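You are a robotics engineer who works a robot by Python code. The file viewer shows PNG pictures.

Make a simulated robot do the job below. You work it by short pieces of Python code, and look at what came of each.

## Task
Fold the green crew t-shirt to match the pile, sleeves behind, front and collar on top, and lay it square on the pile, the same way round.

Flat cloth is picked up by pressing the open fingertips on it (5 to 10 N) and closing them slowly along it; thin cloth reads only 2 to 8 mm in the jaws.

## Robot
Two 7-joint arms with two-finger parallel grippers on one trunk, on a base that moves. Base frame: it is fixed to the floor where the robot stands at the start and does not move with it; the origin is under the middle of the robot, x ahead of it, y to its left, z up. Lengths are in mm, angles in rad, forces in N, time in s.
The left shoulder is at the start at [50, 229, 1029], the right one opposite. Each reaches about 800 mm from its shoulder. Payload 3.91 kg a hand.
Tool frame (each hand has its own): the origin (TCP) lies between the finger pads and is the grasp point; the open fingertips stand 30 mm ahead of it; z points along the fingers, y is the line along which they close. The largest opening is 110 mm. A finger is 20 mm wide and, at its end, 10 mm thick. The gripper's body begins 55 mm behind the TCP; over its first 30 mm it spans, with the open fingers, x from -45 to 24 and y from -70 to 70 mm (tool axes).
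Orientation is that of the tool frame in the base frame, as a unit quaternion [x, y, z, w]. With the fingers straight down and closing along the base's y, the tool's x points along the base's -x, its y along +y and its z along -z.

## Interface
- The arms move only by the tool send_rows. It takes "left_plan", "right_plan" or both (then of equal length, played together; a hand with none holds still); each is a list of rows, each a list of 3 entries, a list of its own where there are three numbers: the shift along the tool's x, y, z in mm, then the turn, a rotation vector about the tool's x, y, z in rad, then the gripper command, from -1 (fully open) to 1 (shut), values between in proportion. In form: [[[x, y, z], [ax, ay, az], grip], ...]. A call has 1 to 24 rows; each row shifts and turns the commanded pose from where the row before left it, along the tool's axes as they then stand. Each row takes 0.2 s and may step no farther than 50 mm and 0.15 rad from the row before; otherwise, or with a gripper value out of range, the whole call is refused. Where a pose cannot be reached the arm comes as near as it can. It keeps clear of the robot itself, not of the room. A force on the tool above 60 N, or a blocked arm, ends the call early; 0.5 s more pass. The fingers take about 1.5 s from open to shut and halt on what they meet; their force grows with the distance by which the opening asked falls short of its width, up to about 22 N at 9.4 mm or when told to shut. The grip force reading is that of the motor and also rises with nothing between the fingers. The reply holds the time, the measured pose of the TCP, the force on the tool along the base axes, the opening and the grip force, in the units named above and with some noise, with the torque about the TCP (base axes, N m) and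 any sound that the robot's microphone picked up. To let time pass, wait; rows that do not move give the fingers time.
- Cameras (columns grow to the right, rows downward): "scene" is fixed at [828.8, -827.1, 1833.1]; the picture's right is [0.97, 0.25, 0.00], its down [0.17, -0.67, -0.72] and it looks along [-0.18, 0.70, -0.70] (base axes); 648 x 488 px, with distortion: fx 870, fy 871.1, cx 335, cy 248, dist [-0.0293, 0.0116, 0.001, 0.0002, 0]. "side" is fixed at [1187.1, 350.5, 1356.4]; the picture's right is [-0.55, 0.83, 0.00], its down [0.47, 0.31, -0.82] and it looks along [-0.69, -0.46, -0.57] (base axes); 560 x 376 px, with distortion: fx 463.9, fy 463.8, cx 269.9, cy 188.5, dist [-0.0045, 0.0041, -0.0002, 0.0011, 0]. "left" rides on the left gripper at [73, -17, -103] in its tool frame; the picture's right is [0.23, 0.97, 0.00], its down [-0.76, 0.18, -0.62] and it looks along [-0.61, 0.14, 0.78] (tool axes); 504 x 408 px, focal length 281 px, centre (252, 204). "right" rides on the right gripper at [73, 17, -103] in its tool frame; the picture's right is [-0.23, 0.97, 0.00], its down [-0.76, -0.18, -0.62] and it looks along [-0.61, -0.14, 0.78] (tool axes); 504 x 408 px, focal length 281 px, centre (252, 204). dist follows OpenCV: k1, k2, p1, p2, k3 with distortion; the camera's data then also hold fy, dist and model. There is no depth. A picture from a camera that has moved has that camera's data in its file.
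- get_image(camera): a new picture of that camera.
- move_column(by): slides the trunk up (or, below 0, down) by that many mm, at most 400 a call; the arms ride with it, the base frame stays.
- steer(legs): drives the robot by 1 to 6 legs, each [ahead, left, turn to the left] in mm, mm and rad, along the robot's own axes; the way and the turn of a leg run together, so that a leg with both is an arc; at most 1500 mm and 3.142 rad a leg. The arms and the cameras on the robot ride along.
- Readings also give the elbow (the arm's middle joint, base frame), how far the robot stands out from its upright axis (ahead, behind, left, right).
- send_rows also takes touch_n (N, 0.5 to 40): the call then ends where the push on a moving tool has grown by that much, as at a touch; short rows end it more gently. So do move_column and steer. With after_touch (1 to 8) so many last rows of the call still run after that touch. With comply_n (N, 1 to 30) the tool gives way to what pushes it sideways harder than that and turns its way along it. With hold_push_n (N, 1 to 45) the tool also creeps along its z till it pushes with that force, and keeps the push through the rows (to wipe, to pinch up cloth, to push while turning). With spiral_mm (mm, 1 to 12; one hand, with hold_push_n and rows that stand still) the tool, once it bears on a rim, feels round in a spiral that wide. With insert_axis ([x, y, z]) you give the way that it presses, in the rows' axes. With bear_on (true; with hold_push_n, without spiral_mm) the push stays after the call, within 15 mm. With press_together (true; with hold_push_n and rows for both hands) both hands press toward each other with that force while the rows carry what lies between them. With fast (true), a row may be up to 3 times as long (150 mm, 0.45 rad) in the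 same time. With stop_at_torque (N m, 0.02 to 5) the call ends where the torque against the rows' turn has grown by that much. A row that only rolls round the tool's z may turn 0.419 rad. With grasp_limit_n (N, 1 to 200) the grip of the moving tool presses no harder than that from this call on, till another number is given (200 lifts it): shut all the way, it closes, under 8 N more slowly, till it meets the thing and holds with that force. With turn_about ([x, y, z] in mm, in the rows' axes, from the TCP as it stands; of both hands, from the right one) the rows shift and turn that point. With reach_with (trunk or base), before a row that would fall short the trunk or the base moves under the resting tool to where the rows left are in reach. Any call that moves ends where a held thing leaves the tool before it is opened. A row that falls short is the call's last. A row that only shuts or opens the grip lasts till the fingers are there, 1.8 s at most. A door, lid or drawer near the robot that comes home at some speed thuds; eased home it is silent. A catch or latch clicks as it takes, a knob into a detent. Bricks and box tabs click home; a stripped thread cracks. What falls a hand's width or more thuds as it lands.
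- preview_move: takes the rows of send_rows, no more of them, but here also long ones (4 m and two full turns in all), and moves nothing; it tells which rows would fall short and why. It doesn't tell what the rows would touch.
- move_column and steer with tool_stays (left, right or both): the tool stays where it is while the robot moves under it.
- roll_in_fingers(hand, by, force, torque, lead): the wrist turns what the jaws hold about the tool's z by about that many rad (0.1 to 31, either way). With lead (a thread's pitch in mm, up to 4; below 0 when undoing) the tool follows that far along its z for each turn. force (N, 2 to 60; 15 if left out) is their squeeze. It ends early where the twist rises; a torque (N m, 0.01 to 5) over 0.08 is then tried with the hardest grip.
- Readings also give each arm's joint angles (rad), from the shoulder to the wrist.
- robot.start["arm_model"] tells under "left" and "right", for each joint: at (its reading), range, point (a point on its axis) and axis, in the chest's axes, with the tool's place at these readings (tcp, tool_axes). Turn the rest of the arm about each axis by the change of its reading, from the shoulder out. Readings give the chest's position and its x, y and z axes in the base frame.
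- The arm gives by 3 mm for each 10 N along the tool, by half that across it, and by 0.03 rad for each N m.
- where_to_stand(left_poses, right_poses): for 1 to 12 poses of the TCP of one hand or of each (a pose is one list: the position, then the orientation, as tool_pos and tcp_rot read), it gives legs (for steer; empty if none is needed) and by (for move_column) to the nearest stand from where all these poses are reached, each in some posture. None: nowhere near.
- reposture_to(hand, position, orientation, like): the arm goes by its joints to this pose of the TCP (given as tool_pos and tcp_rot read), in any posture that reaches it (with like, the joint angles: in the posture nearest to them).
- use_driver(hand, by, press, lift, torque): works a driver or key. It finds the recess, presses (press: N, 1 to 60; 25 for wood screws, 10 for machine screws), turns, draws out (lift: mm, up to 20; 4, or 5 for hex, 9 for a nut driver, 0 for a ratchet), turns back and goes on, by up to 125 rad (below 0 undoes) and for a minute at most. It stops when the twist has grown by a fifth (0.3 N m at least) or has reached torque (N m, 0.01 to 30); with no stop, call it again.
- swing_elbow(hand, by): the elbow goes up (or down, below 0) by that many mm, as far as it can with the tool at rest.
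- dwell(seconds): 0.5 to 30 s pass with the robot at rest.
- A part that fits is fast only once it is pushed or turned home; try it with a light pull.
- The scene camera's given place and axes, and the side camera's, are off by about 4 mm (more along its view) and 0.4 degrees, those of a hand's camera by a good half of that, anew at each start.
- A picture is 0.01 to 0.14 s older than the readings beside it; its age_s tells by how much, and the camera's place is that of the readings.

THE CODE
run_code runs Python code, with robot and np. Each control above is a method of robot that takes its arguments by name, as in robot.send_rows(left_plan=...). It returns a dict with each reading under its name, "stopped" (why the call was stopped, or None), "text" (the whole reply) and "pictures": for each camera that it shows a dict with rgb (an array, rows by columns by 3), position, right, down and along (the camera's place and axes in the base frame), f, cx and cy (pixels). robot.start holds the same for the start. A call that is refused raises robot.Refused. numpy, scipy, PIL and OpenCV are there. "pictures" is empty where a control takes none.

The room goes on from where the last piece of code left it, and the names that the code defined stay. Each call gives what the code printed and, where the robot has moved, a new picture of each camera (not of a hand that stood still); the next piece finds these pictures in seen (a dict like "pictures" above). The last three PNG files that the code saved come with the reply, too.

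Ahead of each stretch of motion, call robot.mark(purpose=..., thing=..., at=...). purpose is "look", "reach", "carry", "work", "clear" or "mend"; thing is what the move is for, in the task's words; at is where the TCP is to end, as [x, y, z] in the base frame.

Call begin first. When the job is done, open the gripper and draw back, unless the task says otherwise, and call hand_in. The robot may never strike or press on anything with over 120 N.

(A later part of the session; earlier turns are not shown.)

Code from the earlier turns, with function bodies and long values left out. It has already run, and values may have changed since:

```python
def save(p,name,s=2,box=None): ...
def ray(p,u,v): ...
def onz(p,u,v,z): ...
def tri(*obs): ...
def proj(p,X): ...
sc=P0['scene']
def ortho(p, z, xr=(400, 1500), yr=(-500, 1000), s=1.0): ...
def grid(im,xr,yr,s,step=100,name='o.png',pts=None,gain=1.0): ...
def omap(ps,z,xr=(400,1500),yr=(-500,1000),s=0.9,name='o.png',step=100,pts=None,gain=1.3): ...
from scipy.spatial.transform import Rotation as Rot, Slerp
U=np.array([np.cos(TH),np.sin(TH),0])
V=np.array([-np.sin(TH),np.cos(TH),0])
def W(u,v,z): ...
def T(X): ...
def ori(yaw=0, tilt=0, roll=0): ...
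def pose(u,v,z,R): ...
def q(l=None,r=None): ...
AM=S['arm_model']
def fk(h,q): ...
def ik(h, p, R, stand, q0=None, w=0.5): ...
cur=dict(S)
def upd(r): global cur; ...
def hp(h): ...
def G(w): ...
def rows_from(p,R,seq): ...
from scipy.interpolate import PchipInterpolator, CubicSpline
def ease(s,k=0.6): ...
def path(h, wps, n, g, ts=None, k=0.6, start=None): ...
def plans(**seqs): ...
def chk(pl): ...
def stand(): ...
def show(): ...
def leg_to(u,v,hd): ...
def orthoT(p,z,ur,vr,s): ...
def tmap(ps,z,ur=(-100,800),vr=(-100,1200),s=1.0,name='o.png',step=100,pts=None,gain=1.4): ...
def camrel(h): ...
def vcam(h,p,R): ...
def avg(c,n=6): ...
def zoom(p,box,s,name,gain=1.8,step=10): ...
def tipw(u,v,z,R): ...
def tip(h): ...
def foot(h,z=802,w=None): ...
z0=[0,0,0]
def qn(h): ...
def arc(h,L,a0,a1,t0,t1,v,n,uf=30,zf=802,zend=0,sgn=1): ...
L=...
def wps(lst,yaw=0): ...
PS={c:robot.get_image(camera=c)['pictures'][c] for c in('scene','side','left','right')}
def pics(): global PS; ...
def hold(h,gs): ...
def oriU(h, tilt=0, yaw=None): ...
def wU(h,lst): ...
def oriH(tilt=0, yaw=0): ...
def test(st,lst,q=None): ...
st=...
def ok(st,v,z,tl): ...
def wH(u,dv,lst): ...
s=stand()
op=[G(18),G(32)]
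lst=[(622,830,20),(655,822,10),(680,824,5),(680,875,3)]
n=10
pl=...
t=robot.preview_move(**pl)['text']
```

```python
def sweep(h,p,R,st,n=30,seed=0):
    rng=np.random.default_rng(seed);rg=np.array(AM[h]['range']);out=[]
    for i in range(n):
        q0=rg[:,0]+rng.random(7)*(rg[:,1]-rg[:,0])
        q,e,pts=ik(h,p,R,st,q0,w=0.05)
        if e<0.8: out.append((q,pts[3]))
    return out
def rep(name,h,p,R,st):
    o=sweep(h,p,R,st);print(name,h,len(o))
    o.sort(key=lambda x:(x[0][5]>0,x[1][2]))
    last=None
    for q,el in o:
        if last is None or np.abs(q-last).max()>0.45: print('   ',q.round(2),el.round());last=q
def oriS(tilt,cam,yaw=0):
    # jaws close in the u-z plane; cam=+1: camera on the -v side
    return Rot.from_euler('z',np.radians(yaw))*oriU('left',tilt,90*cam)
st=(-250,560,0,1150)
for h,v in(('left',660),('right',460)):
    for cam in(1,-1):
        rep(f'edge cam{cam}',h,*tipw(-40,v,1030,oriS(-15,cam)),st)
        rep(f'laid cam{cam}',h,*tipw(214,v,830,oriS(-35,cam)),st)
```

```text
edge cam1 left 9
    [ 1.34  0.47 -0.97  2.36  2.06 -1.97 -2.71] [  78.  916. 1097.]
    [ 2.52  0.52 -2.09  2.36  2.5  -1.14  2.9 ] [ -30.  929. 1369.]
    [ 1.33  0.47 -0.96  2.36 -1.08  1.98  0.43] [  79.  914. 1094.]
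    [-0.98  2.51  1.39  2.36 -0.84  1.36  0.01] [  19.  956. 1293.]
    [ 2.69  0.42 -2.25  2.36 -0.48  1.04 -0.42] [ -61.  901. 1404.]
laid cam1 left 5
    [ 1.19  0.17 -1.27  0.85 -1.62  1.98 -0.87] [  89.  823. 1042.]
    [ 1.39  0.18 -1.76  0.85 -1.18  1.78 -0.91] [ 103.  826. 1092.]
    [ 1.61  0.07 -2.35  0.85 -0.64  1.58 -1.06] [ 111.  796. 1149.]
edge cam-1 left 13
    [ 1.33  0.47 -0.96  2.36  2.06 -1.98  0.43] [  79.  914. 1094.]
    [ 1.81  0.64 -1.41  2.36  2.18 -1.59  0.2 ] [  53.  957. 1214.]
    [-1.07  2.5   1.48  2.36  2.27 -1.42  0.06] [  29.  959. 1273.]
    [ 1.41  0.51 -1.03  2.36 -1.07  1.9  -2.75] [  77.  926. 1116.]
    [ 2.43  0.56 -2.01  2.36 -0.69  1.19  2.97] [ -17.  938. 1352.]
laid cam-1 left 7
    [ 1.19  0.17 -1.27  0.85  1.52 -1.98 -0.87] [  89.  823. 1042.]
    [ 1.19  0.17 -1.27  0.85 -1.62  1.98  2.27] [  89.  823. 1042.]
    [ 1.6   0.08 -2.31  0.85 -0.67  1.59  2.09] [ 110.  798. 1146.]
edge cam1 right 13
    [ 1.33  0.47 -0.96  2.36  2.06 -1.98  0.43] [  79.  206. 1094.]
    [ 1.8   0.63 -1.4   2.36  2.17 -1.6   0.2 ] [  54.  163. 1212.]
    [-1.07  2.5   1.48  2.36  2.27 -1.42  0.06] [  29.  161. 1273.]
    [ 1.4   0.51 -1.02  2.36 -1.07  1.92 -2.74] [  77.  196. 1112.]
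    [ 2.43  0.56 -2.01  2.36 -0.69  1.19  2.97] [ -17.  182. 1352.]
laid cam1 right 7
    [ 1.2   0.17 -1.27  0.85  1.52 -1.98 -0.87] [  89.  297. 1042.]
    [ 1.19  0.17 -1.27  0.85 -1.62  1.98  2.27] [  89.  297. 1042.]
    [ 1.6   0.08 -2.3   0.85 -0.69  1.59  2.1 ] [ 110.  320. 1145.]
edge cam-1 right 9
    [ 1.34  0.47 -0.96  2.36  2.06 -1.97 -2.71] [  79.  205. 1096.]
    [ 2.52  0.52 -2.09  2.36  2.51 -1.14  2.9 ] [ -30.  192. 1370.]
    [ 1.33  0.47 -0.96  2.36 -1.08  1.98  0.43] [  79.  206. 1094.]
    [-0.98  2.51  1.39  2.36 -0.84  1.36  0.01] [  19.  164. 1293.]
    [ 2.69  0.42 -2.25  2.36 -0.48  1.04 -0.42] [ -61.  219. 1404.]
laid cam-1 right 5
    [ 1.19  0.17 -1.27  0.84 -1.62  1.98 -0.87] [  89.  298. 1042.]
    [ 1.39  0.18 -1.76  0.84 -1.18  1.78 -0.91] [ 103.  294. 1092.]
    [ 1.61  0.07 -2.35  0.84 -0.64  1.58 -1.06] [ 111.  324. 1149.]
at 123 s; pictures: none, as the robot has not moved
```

```python
def pair(c,yaw,tilt,half=100,splay=(10,10)):
    # c: centre of the two fingertips (table frame). yaw=0: left hand at +v, jaws along u; tilt>0: fingers point away from the robot
    Rz=Rot.from_euler('z',np.radians(yaw));out={}
    for h,s,sp in(('left',1,splay[0]),('right',-1,splay[1])):
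        Rb=Rot.from_rotvec(U*np.radians(-s*sp))*ori(90*s,0)
        R=Rz*Rot.from_rotvec(-np.radians(tilt)*V)*Rb
        p=W(*c)+Rz.apply(s*half*V)
        out[h]=(p-R.apply([0,0,30]),R)
    return out
pp=pair((183,374,803),90,5)
for h in pp:
    p,R=pp[h];print(h,T(p+R.apply([0,0,30])),'wrist',T(p-R.apply([0,0,190])),'cam',T(p+R.apply([83,0,-115])))
flip=[((183,374,803),90,5),((183,400,950),90,0),((183,470,1135),90,-5),((90,470,1140),45,-10),((-35,470,1135),0,-18),((-35,470,1020),0,-18),((100,470,985),0,-25),((214,470,830),0,-35)]
for st in((-265,455,5,1150),(-265,440,10,1150),(-260,450,5,1190)):
    print(st)
    for h in('left','right'):
        q0=qn(h).copy()
        if h=='left': q0=np.array([1.6,0,-2,1.7,-1.5,1.1,1.5])
        for c,y,tl in flip:
            q0,e,pts=ik(h,*pair(c,y,tl)[h],st,q0);print('  ',h,c,q0.round(2),round(e,1),pts[3].round())
```

```text
left [ 83. 374. 803.] wrist [  44.8  355.1 1018.8] cam [139.6 360.3 959.6]
right [283. 374. 803.] wrist [ 321.2  355.1 1018.8] cam [226.4 360.3 959.6]
(-265, 455, 5, 1150)
   left (183, 374, 803) [ 1.65 -0.26 -2.06  1.6  -1.67  1.18  1.8 ] 0.0 [  67.  618. 1164.]
   left (183, 400, 950) [ 1.9  -0.01 -1.78  1.84 -1.48  1.31  1.74] 0.0 [  60.  690. 1246.]
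   left (183, 470, 1135) [ 2.12  0.31 -1.46  1.86 -1.16  1.57  1.52] 0.0 [  13.  785. 1310.]
   left (90, 470, 1140) [ 1.93  0.63 -1.2   2.1  -0.99  1.65  0.77] 0.0 [  -8.  875. 1248.]
   left (-35, 470, 1135) [ 1.72  0.61 -1.03  2.1  -0.78  1.84  0.12] 0.0 [   9.  873. 1201.]
   left (-35, 470, 1020) [ 1.49  0.7  -1.18  2.29 -1.08  1.69  0.04] 0.0 [  -3.  893. 1136.]
   left (100, 470, 985) [ 1.43  0.53 -1.29  1.69 -1.19  1.83 -0.37] 0.0 [  27.  851. 1117.]
   left (214, 470, 830) [ 1.3   0.06 -1.47  0.58 -1.36  1.86 -1.06] 0.0 [  63.  714. 1068.]
   right (183, 374, 803) [ 1.51  0.34 -1.94  1.06 -1.23  1.27 -2.43] 0.0 [ 108.  171. 1124.]
   right (183, 400, 950) [ 1.76  0.28 -1.89  1.08 -1.15  1.55 -2.31] 0.0 [ 108.  191. 1202.]
   right (183, 470, 1135) [ 2.04 -0.28 -2.54  0.26 -0.41  1.98 -2.61] 0.8 [  65.  352. 1269.]
   right (90, 470, 1140) [ 2.6   0.12 -2.54  1.43 -0.25  1.52 -1.68] 0.0 [ -21.  219. 1407.]
   right (-35, 470, 1135) [ 2.94  0.59 -2.34  2.2  -0.21  1.3  -0.56] 0.0 [-114.   77. 1407.]
   right (-35, 470, 1020) [ 2.74  0.5  -2.47  2.39 -0.39  0.89 -0.58] 0.0 [ -60.  104. 1399.]
   right (100, 470, 985) [ 2.35  0.42 -2.51  1.84 -0.41  1.14 -0.83] 0.0 [  30.  134. 1340.]
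   right (214, 470, 830) [ 1.68  0.19 -2.5   0.95 -0.38  1.43 -1.14] 0.0 [ 114.  212. 1168.]
(-265, 440, 10, 1150)
   left (183, 374, 803) [ 1.64 -0.29 -2.05  1.58 -1.68  1.18  1.74] 0.0 [  50.  619. 1162.]
   left (183, 400, 950) [ 1.89 -0.05 -1.77  1.82 -1.48  1.31  1.67] 0.0 [  40.  691. 1243.]
   left (183, 470, 1135) [ 2.1   0.27 -1.45  1.82 -1.17  1.57  1.44] 0.0 [ -10.  781. 1307.]
   left (90, 470, 1140) [ 1.9   0.58 -1.19  2.05 -1.01  1.66  0.68] 0.0 [ -34.  870. 1245.]
   left (-35, 470, 1135) [ 1.71  0.56 -1.03  2.05 -0.8   1.88  0.04] 0.0 [ -17.  868. 1198.]
   left (-35, 470, 1020) [ 1.47  0.64 -1.18  2.23 -1.09  1.74 -0.04] 0.0 [ -30.  887. 1132.]
   left (100, 470, 985) [ 1.44  0.44 -1.29  1.6  -1.21  1.87 -0.45] 0.0 [   7.  837. 1117.]
   left (214, 470, 830) [ 1.32 -0.21 -1.5   0.13 -1.44  1.9  -1.32] 2.2 [  45.  641. 1078.]
   right (183, 374, 803) [ 1.53  0.46 -1.96  1.17 -1.24  1.24 -2.35] 0.0 [ 126.  155. 1130.]
   right (183, 400, 950) [ 1.79  0.39 -1.9   1.19 -1.15  1.53 -2.24] 0.0 [ 126.  175. 1207.]
   right (183, 470, 1135) [ 2.01 -0.04 -1.87  0.54 -1.02  1.98 -2.37] 0.0 [  96.  304. 1276.]
   right (90, 470, 1140) [ 2.34  0.45 -2.03  1.5  -0.67  1.68 -1.27] 0.0 [  54.  145. 1343.]
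   right (-35, 470, 1135) [ 2.84  0.72 -2.19  2.24 -0.31  1.32 -0.32] 0.0 [ -60.   48. 1379.]
   right (-35, 470, 1020) [ 2.65  0.66 -2.36  2.44 -0.56  0.94 -0.32] 0.0 [ -15.   71. 1368.]
   right (100, 470, 985) [ 2.3   0.6  -2.41  1.91 -0.57  1.16 -0.65] 0.0 [  56.   99. 1315.]
   right (214, 470, 830) [ 1.68  0.35 -2.38  1.07 -0.51  1.39 -1.03] 0.0 [ 132.  183. 1167.]
(-260, 450, 5, 1190)
   left (183, 374, 803) [ 1.56 -0.27 -2.13  1.57 -1.75  1.14  1.83] 0.0 [  72.  610. 1176.]
   left (183, 400, 950) [ 1.83 -0.02 -1.85  1.87 -1.57  1.26  1.79] 0.0 [  71.  683. 1265.]
   left (183, 470, 1135) [ 2.07  0.34 -1.51  1.96 -1.22  1.5   1.57] 0.0 [  23.  788. 1335.]
   left (90, 470, 1140) [ 1.89  0.68 -1.28  2.21 -1.06  1.56  0.77] 0.0 [  -9.  883. 1275.]
   left (-35, 470, 1135) [ 1.7   0.69 -1.12  2.2  -0.84  1.75  0.07] 0.0 [1.00e+00 8.86e+02 1.23e+03]
   left (-35, 470, 1020) [ 1.46  0.75 -1.31  2.34 -1.18  1.6  -0.01] 0.0 [ -10.  900. 1168.]
   left (100, 470, 985) [ 1.41  0.57 -1.39  1.72 -1.22  1.73 -0.42] 0.0 [  24.  856. 1149.]
   left (214, 470, 830) [ 1.25  0.03 -1.53  0.49 -1.36  1.8  -1.14] 0.0 [  64.  698. 1092.]
   right (183, 374, 803) [ 1.43  0.31 -1.95  1.   -1.25  1.21 -2.44] 0.0 [ 112.  177. 1141.]
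   right (183, 400, 950) [ 1.7   0.27 -1.91  1.1  -1.18  1.48 -2.29] 0.0 [ 116.  188. 1224.]
   right (183, 470, 1135) [ 1.94 -0.1  -1.82  0.56 -1.08  1.92 -2.38] 0.0 [  92.  302. 1295.]
   right (90, 470, 1140) [ 2.22  0.4  -1.96  1.52 -0.76  1.63 -1.27] 0.0 [  56.  144. 1360.]
   right (-35, 470, 1135) [ 2.66  0.71 -2.12  2.29 -0.44  1.23 -0.32] 0.0 [ -51.   50. 1404.]
   right (-35, 470, 1020) [ 2.46  0.6  -2.32  2.44 -0.73  0.86 -0.28] 0.0 [1.000e+00 7.900e+01 1.386e+03]
   right (100, 470, 985) [ 2.13  0.54 -2.32  1.86 -0.66  1.13 -0.65] 0.0 [  61.  101. 1324.]
   right (214, 470, 830) [ 1.52  0.23 -2.29  0.88 -0.6   1.44 -1.08] 0.0 [ 118.  198. 1162.]
at 123 s; pictures: none, as the robot has not moved
```

```python
robot.mark(purpose='reach',thing='fold end of the green crew t-shirt',at=list(map(float,W(80,374,890))))
r=upd(robot.steer(legs=[leg_to(-258,450,6)]));show()
pp=pair((183,375,858),90,5)
def at(R,u,v,z): return tipw(u,v,z,R)
Rl=pp['left'][1];Rr=pp['right'][1]
Rmid=Rot.from_rotvec(-np.radians(8)*V)*ori(83,0)
n=24
pl=plans(left=path('left',[at(Rmid,80,460,885),at(Rl,83,374,858)],n,G(56),ts=[0,0.5,1],k=0.0),
         right=path('right',[at(Rr,290,430,885),at(Rr,283,376,858)],n,G(56),ts=[0,0.5,1],k=0.0))
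chk(pl);t=robot.preview_move(**pl)['text'];print(t)
if 'every row' in t and max(np.linalg.norm(x[1]) for x in pl['left_plan'])<0.15:
    r=upd(robot.send_rows(**pl));show();pics()
    tmap([PS['left']],812,ur=(0,200),vr=(280,480),s=5,name='a.png',step=20,pts=foot('left'),gain=2)
    tmap([PS['right']],812,ur=(180,380),vr=(280,480),s=5,name='b.png',step=20,pts=foot('right'),gain=1.8)
```

```text
t 124.2 stand (np.float64(-261.1), np.float64(451.2), np.float64(5.8), 1148.0) stopped None
left tcp [ 96.3 567.5 903.9] tip [ 95.8 565.8 874. ] w 33.8 gf 0.1 F [0.0, 0.1, -0.5] elbow [  20.1  863.  1146. ] q [1.578, 0.578, -1.763, 2.04, -1.621, 1.349, -2.033]
right tcp [284.3 513.9 905.3] tip [283.7 512.3 875.4] w 35.0 gf 0.1 F [0.1, 0.1, -0.2] elbow [ 118.   286.1 1167.9] q [1.66, -0.026, -1.967, 0.949, -1.272, 1.361, -1.876]
left_plan 24 max step 10.3 0.142
right_plan 24 max step 8.9 0.028
every row is in reach
t 129.5 stand (np.float64(-261.3), np.float64(451.1), np.float64(5.8), 1147.7) stopped None
left tcp [ 76.7 370.3 887.3] tip [ 81.9 373.1 857.9] w 55.9 gf 0.1 F [0.0, 0.2, 0.1] elbow [  68.5  652.5 1081. ] q [1.353, -0.134, -1.634, 1.679, -1.951, 1.677, 1.702]
right tcp [288.  372.8 887.6] tip [282.8 375.4 858.2] w 56.2 gf 0.1 F [0.2, 0.0, 0.1] elbow [ 114.9  152.  1151.1] q [1.604, 0.41, -1.888, 1.182, -1.23, 1.358, -2.34]
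at 129 s; pictures: scene, right, left, side, a.png, b.png
```

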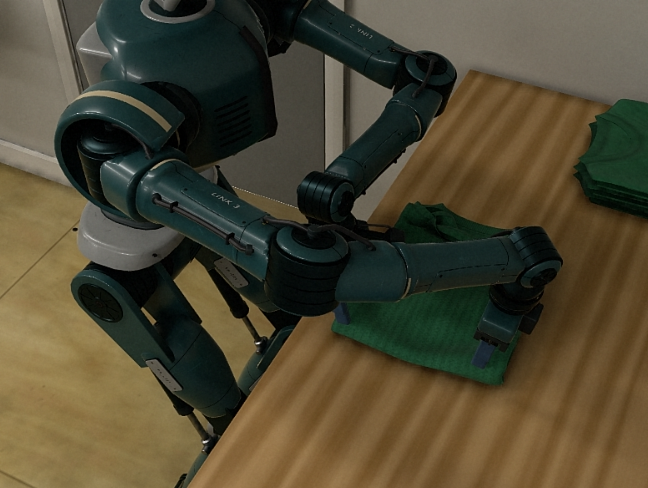

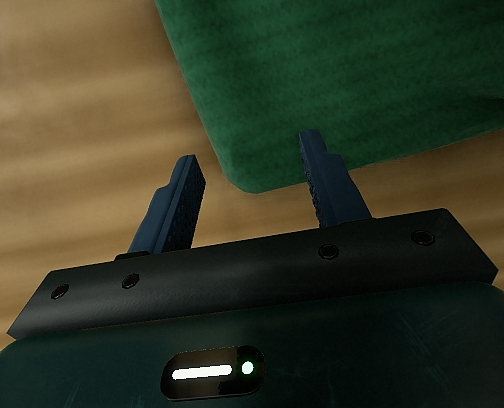

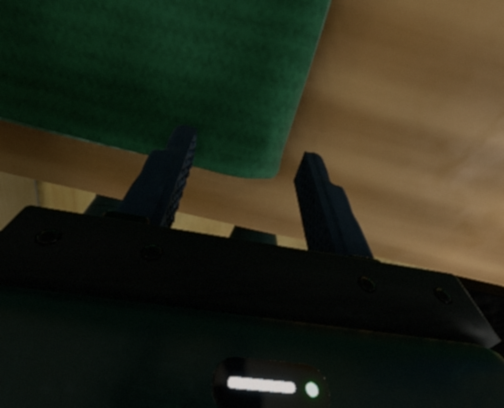

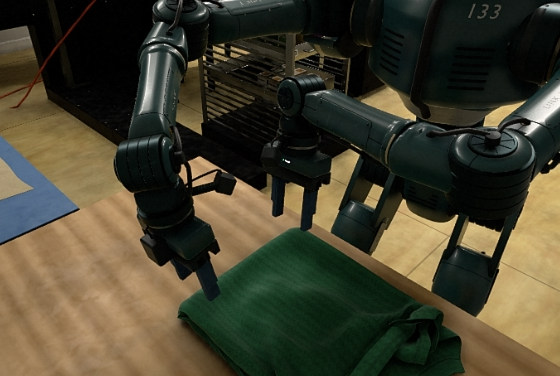

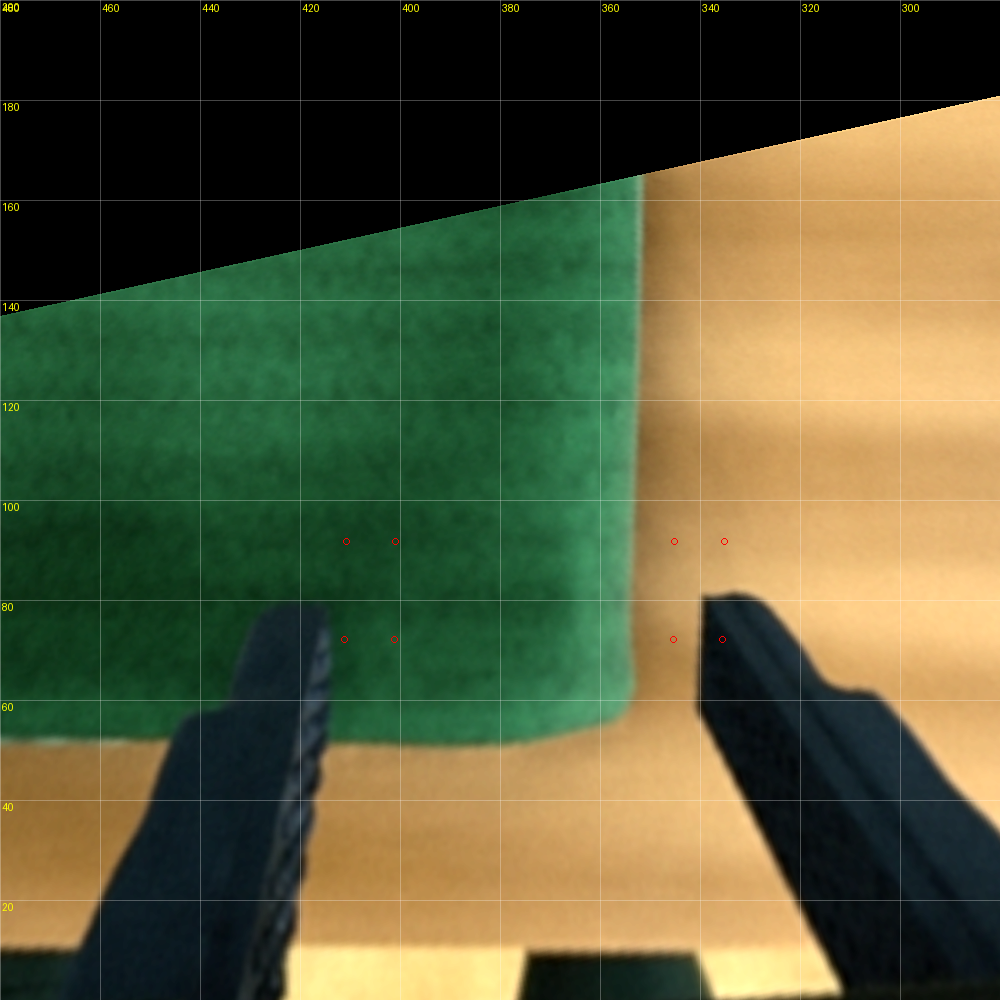

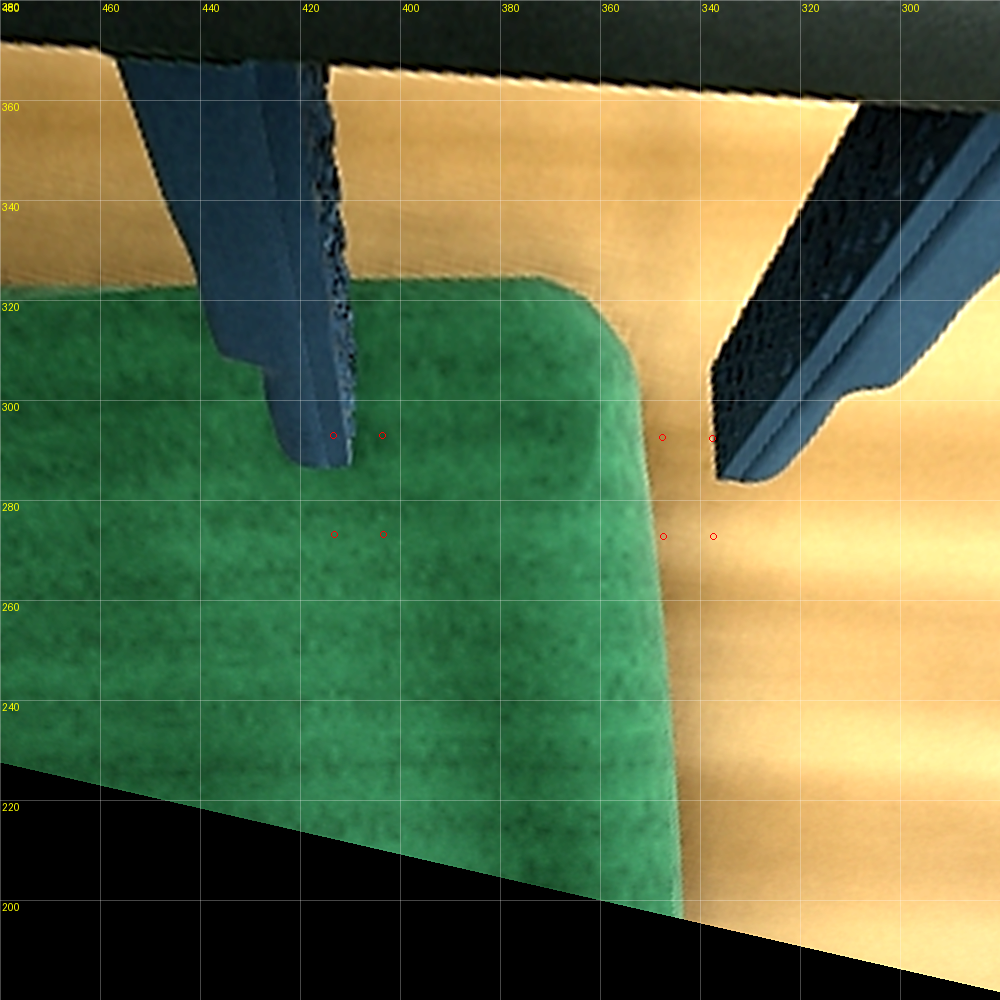

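```python
robot.mark(purpose='reach',thing='fold end of the green crew t-shirt',at=list(map(float,W(82,373,836))))
n=5
pl=plans(left=path('left',[at(Rl,87,375,812)],n,G(56),k=0.7),right=path('right',[at(Rr,287,372,811)],n,G(56),k=0.7))
chk(pl);t=robot.preview_move(**pl)['text'];print(t)
if 'every row' in t:
    r=upd(robot.send_rows(**pl));show();tq={h:np.array(cur[h+'_torque']) for h in('left','right')}
    rows=[[z0,z0,G(56)]]*6
    r=upd(robot.send_rows(left_plan=rows,right_plan=rows,hold_push_n=8));show()
    for h in tq:
        dt=np.array(cur[h+'_torque'])-tq[h];print(h,'load offset along v (mm)',round(1000*(dt@U)/cur[h+'_ft_force'][2],1))
```

```text
left_plan 5 max step 12.8 0.002
right_plan 5 max step 13.1 0.002
every row is in reach
t 130.8 stand (np.float64(-261.3), np.float64(451.1), np.float64(5.8), 1149.6) stopped None
left tcp [ 82.6 372.7 841.9] tip [ 87.7 375.  812.4] w 55.9 gf 0.1 F [-0.3, 0.1, 0.5] elbow [  62.8  656.3 1059.9] q [1.283, -0.122, -1.712, 1.625, -2.025, 1.583, 1.674]
right tcp [292.3 370.4 840.4] tip [287.2 373.1 811. ] w 56.2 gf 0.3 F [0.1, 0.1, 0.8] elbow [ 117.1  161.7 1127.9] q [1.522, 0.377, -1.929, 1.105, -1.243, 1.274, -2.402]
t 132.3 stand (np.float64(-261.3), np.float64(451.1), np.float64(5.8), 1149.6) stopped None
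left tcp [ 83.4 372.8 836.7] tip [ 88.5 375.3 807.2] w 55.9 gf 0.1 F [-1.2, -0.5, 6.7] elbow [  61.9  655.4 1058.1] q [1.276, -0.124, -1.723, 1.613, -2.032, 1.576, 1.669]
right tcp [291.4 370.9 834.2] tip [286.4 373.8 804.7] w 56.2 gf 0.5 F [0.6, -0.2, 6.9] elbow [ 116.   161.5 1125.3] q [1.51, 0.379, -1.929, 1.105, -1.25, 1.257, -2.402]
left load offset along v (mm) 33.4
right load offset along v (mm) 32.6
at 132 s; pictures: scene, right, left, side
```

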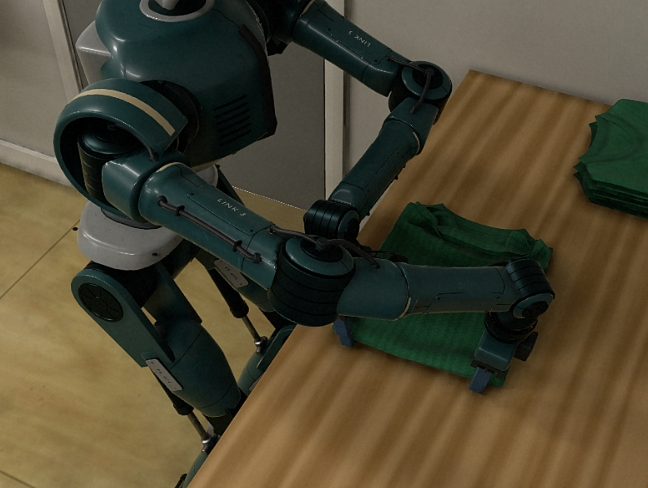

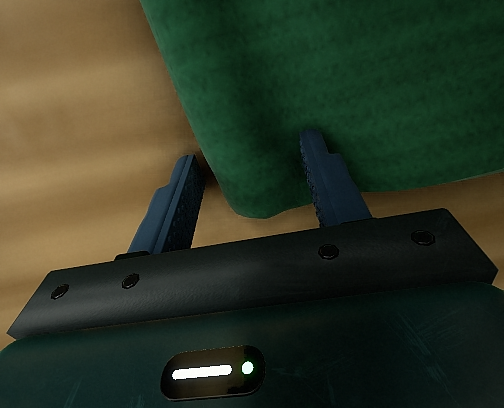

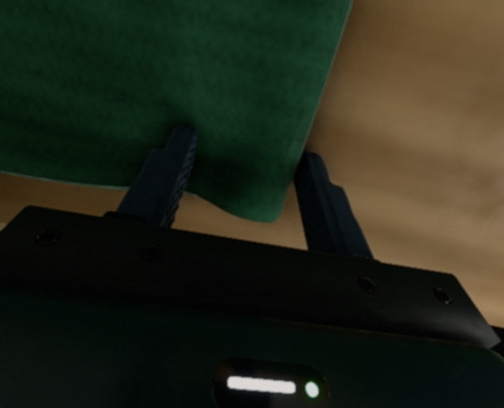

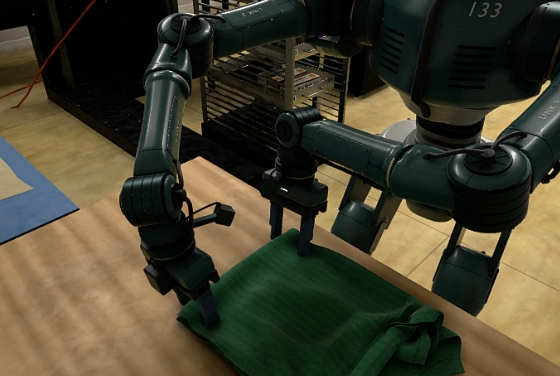

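```python
ws=np.linspace(51,0,11)
sy={h:np.sign(hp(h)[1].apply([0,1,0])@V) for h in('left','right')}
mk=lambda h:[[[0,float(sy[h])*20/10,0],z0,G(w)] for w in ws[:10]]+[[z0,z0,1.0]]*3
r=upd(robot.send_rows(left_plan=mk('left'),right_plan=mk('right'),hold_push_n=7));show();pics()
zoom(PS['left'],(100,40,400,260),4,'a.png',2.6,20)
zoom(PS['right'],(130,40,430,260),4,'b.png',2.4,20)
zoom(PS['side'],(150,180,400,376),5,'c.png',2.2,20)
```

```text
t 135.1 stand (np.float64(-261.3), np.float64(451.1), np.float64(5.8), 1149.6) stopped None
left tcp [ 83.4 391.8 838.8] tip [ 88.6 394.1 809.3] w 8.4 gf 18.9 F [-0.3, -1.9, 6.3] elbow [  64.  676. 1059.] q [1.283, -0.058, -1.721, 1.686, -2.037, 1.569, 1.672]
right tcp [290.6 390.  836.7] tip [285.4 392.8 807.3] w 10.3 gf 21.2 F [-1.7, -2.0, 7.1] elbow [ 119.3  177.2 1123. ] q [1.506, 0.326, -1.918, 1.066, -1.244, 1.274, -2.389]
at 135 s; pictures: scene, right, left, side, a.png, b.png, c.png
```

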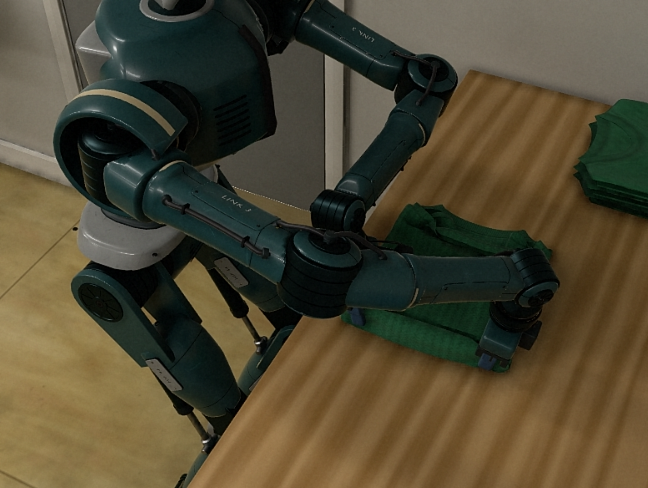

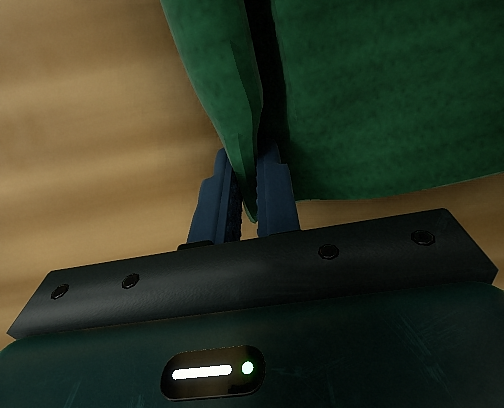

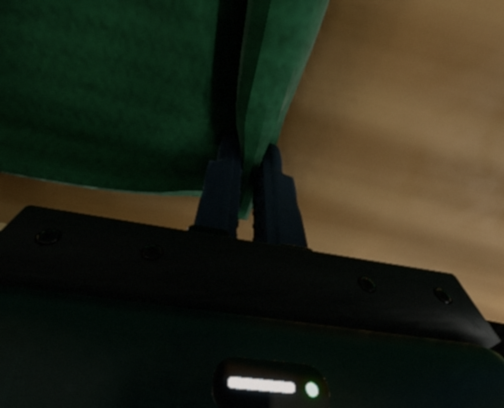

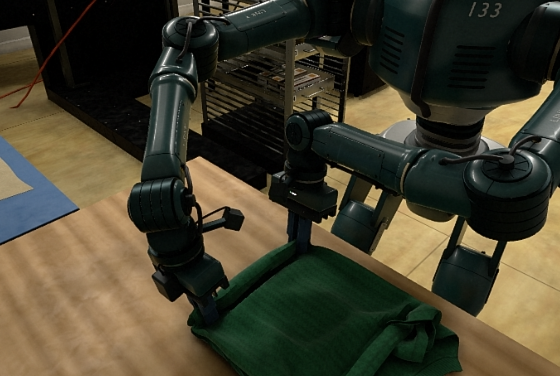

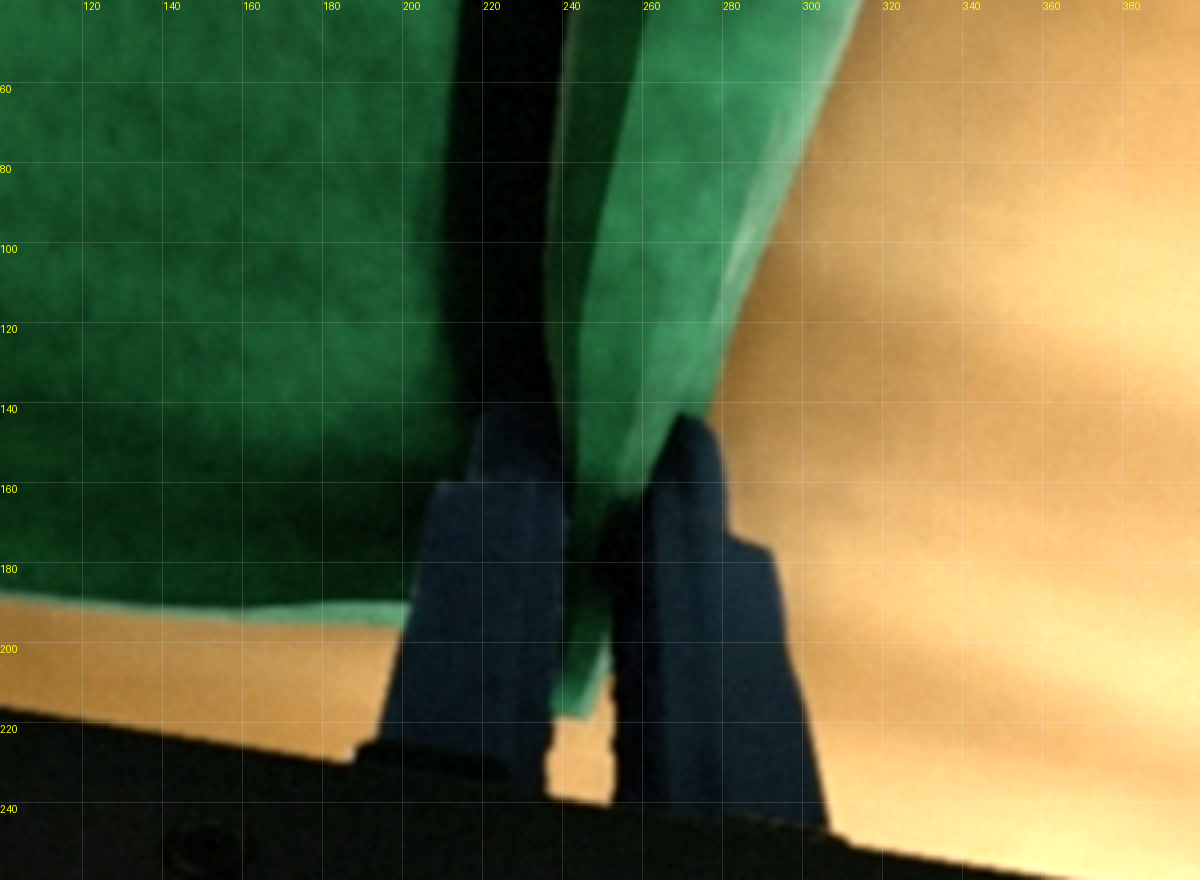

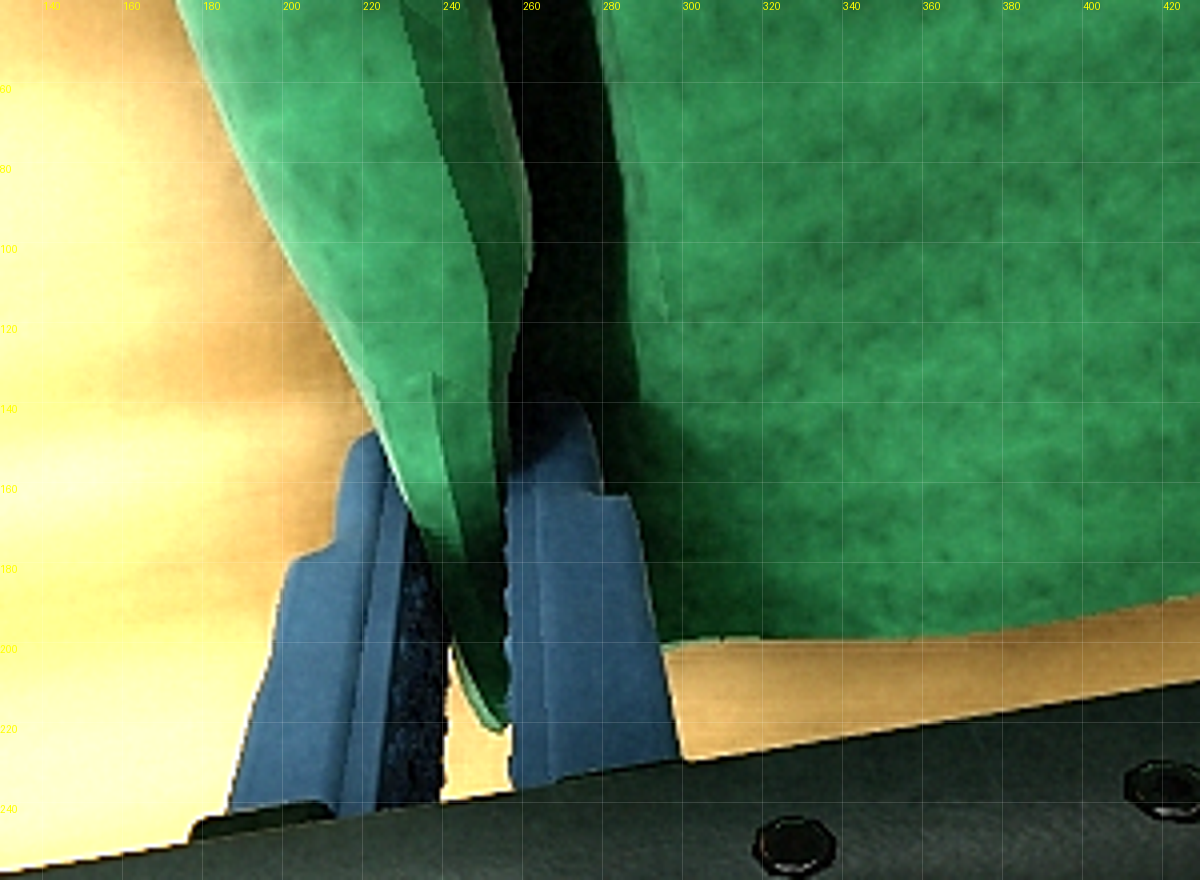

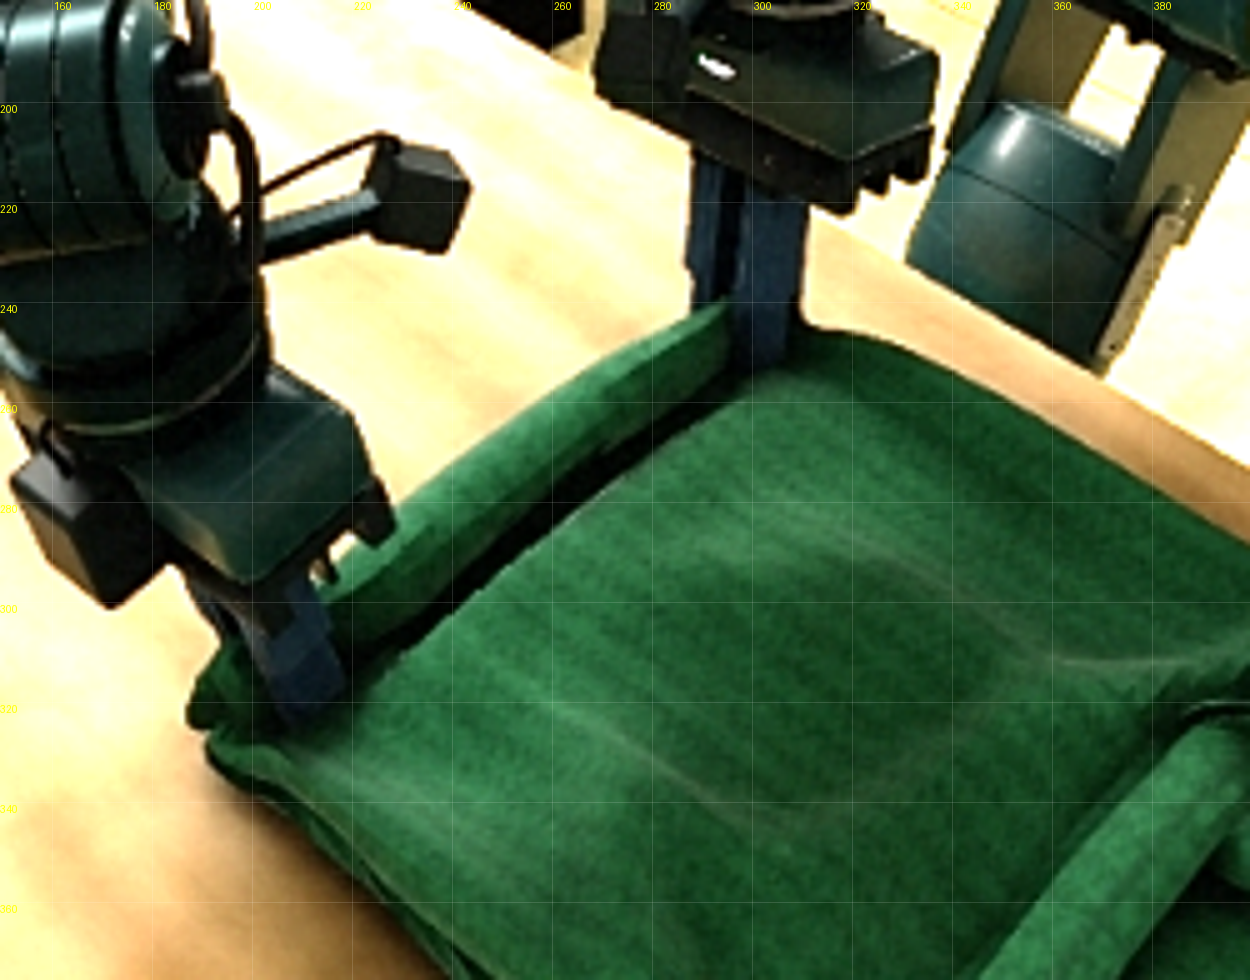

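```python
def frame(c,yaw,tilt): return W(*c),Rot.from_euler('z',np.radians(yaw))*Rot.from_rotvec(-np.radians(tilt)*V)
def bind(yaw,tilt):
    global REL,FR
    c=(tip('left')+tip('right'))/2;o,Rf=frame(c,yaw,tilt);REL={}
    for h in('left','right'):
        p,R=hp(h);REL[h]=(Rf.inv().apply(p-o),Rf.inv()*R)
    FR=np.r_[c,yaw,tilt]
def fpose(f,h):
    o,Rf=frame(f[:3],f[3],f[4]);return o+Rf.apply(REL[h][0]),Rf*REL[h][1]
def fpath(lst,n,g=1.0,k=0.6):
    P=np.array([FR]+[np.array(x,float) for x in lst])
    d=np.linalg.norm(np.diff(P,axis=0)*np.array([1,1,1,2.5,2.5]),axis=1);ts=np.r_[0,np.cumsum(d)]/d.sum()
    f=PchipInterpolator(ts,P);F=[f(s) for s in np.clip(ease(np.arange(1,n+1)/n,k),0,1)]
    gs=[g]*n if np.isscalar(g) else g
    return {h:[fpose(x,h)+(gs[i],) for i,x in enumerate(F)] for h in('left','right')},F[-1]
def fgo(lst,n,g=1.0,k=0.6,**kw):
    global FR
    sq,fe=fpath(lst,n,g,k);pl=plans(**sq);chk(pl);t=robot.preview_move(**pl)['text'];print(t)
    if 'every row' in t:
        upd(robot.send_rows(**pl,**kw));FR=fe;show();pics();return True
bind(90,5);print(FR)
robot.mark(purpose='work',thing='green crew t-shirt: turn it front up',at=list(map(float,W(175,455,1165))))
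if fgo([(187,402,900,90,8),(187,435,1030,90,6),(172,455,1135,82,-2)],14):
    zoom(PS['side'],(130,20,520,376),3,'a.png',1.8,20)
```

```text
[187.   393.45 808.3   90.     5.  ]
left_plan 14 max step 32.6 0.048
right_plan 14 max step 32.6 0.048
every row is in reach
t 138.9 stand (np.float64(-261.3), np.float64(451.1), np.float64(5.8), 1147.8) stopped None
left tcp [  69.2  471.4 1162.6] tip [  74.3  469.6 1133.1] w 8.0 gf 18.0 F [-0.4, 0.0, -0.6] elbow [  34.5  774.1 1276. ] q [1.99, 0.267, -1.3, 1.88, -1.232, 1.731, 1.456]
right tcp [ 274.1  441.9 1160.1] tip [ 268.9  441.7 1130.6] w 8.7 gf 17.6 F [0.2, 0.2, -0.7] elbow [  95.3  241.8 1280.1] q [2.021, 0.11, -1.766, 0.827, -1.014, 1.895, -2.15]
at 139 s; pictures: scene, right, left, side, a.png
```

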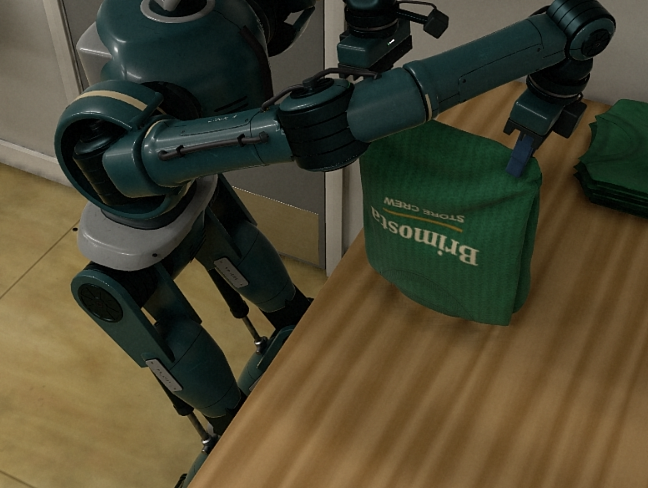

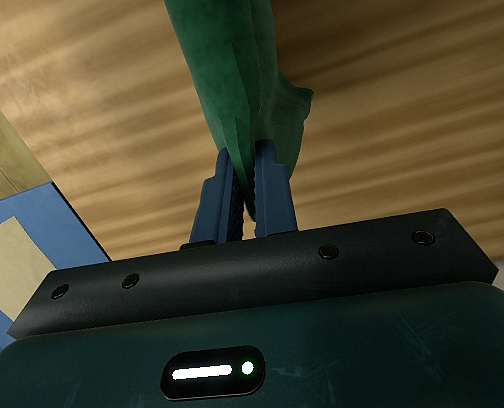

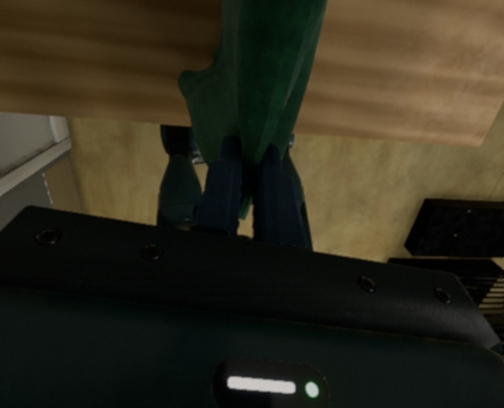

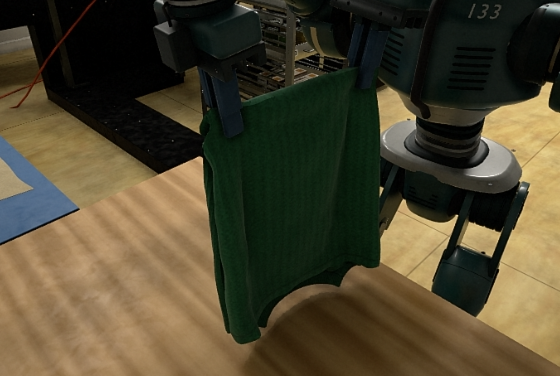

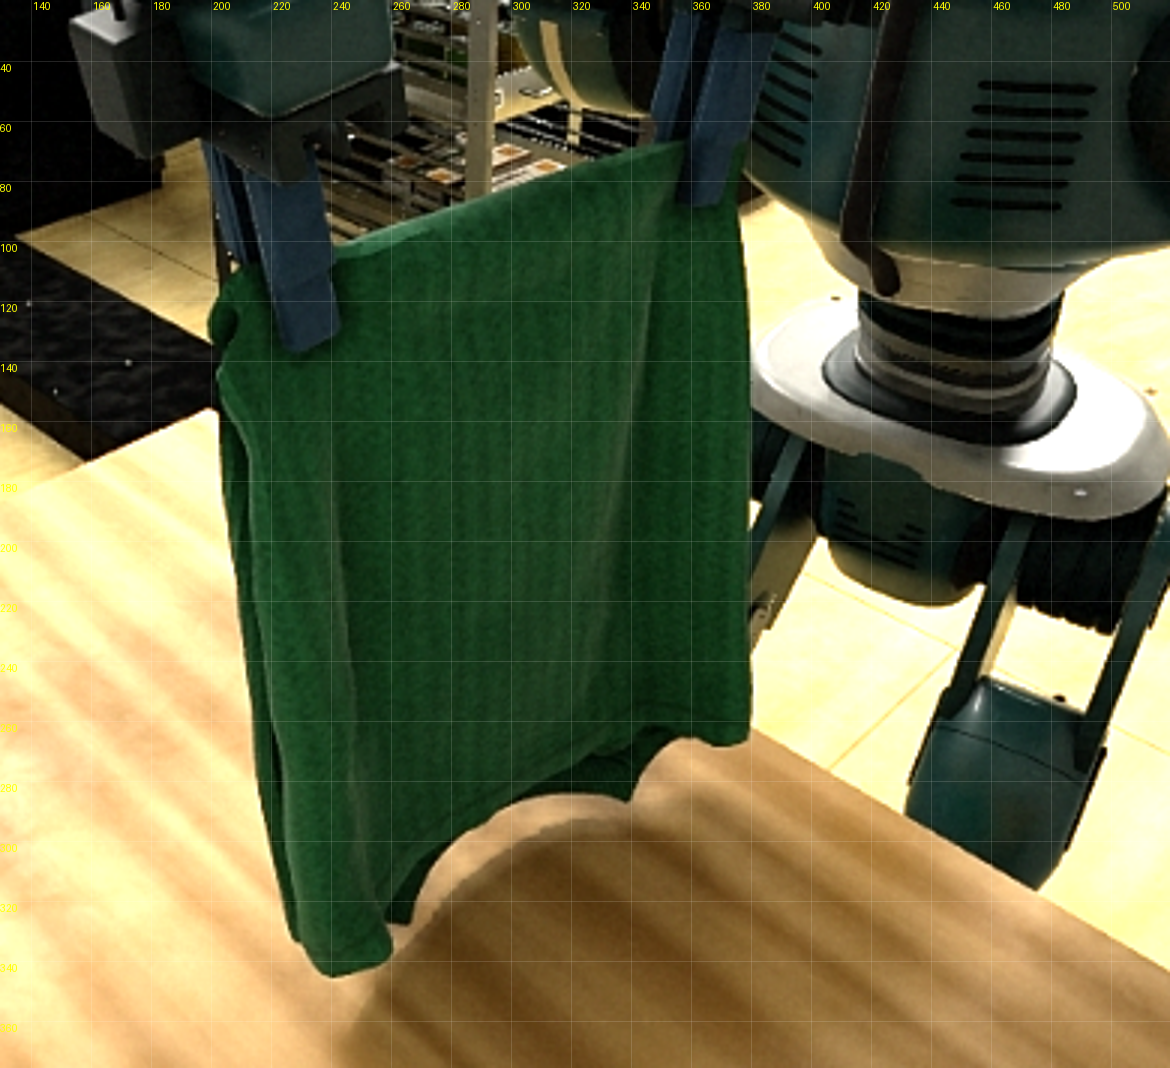

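```python
import inspect
show(); print(stand()); print(FR)
pics()
save(PS['scene']['rgb'],'s.png') if False else None
```

```text
t 138.9 stand (np.float64(-261.3), np.float64(451.1), np.float64(5.8), 1147.8) stopped None
left tcp [  69.2  471.4 1162.6] tip [  74.3  469.6 1133.1] w 8.0 gf 18.0 F [-0.4, 0.0, -0.6] elbow [  34.5  774.1 1276. ] q [1.99, 0.267, -1.3, 1.88, -1.232, 1.731, 1.456]
right tcp [ 274.1  441.9 1160.1] tip [ 268.9  441.7 1130.6] w 8.7 gf 17.6 F [0.2, 0.2, -0.7] elbow [  95.3  241.8 1280.1] q [2.021, 0.11, -1.766, 0.827, -1.014, 1.895, -2.15]
(np.float64(-261.3), np.float64(451.1), np.float64(5.8), 1147.8)
[ 172.  455. 1135.   82.   -2.]
at 140 s; pictures: none, as the robot has not moved
```

```python
save(PS['scene'],'s.png',2); save(PS['side'],'d.png',2)
```

```text
at 140 s; pictures: s.png, d.png
```

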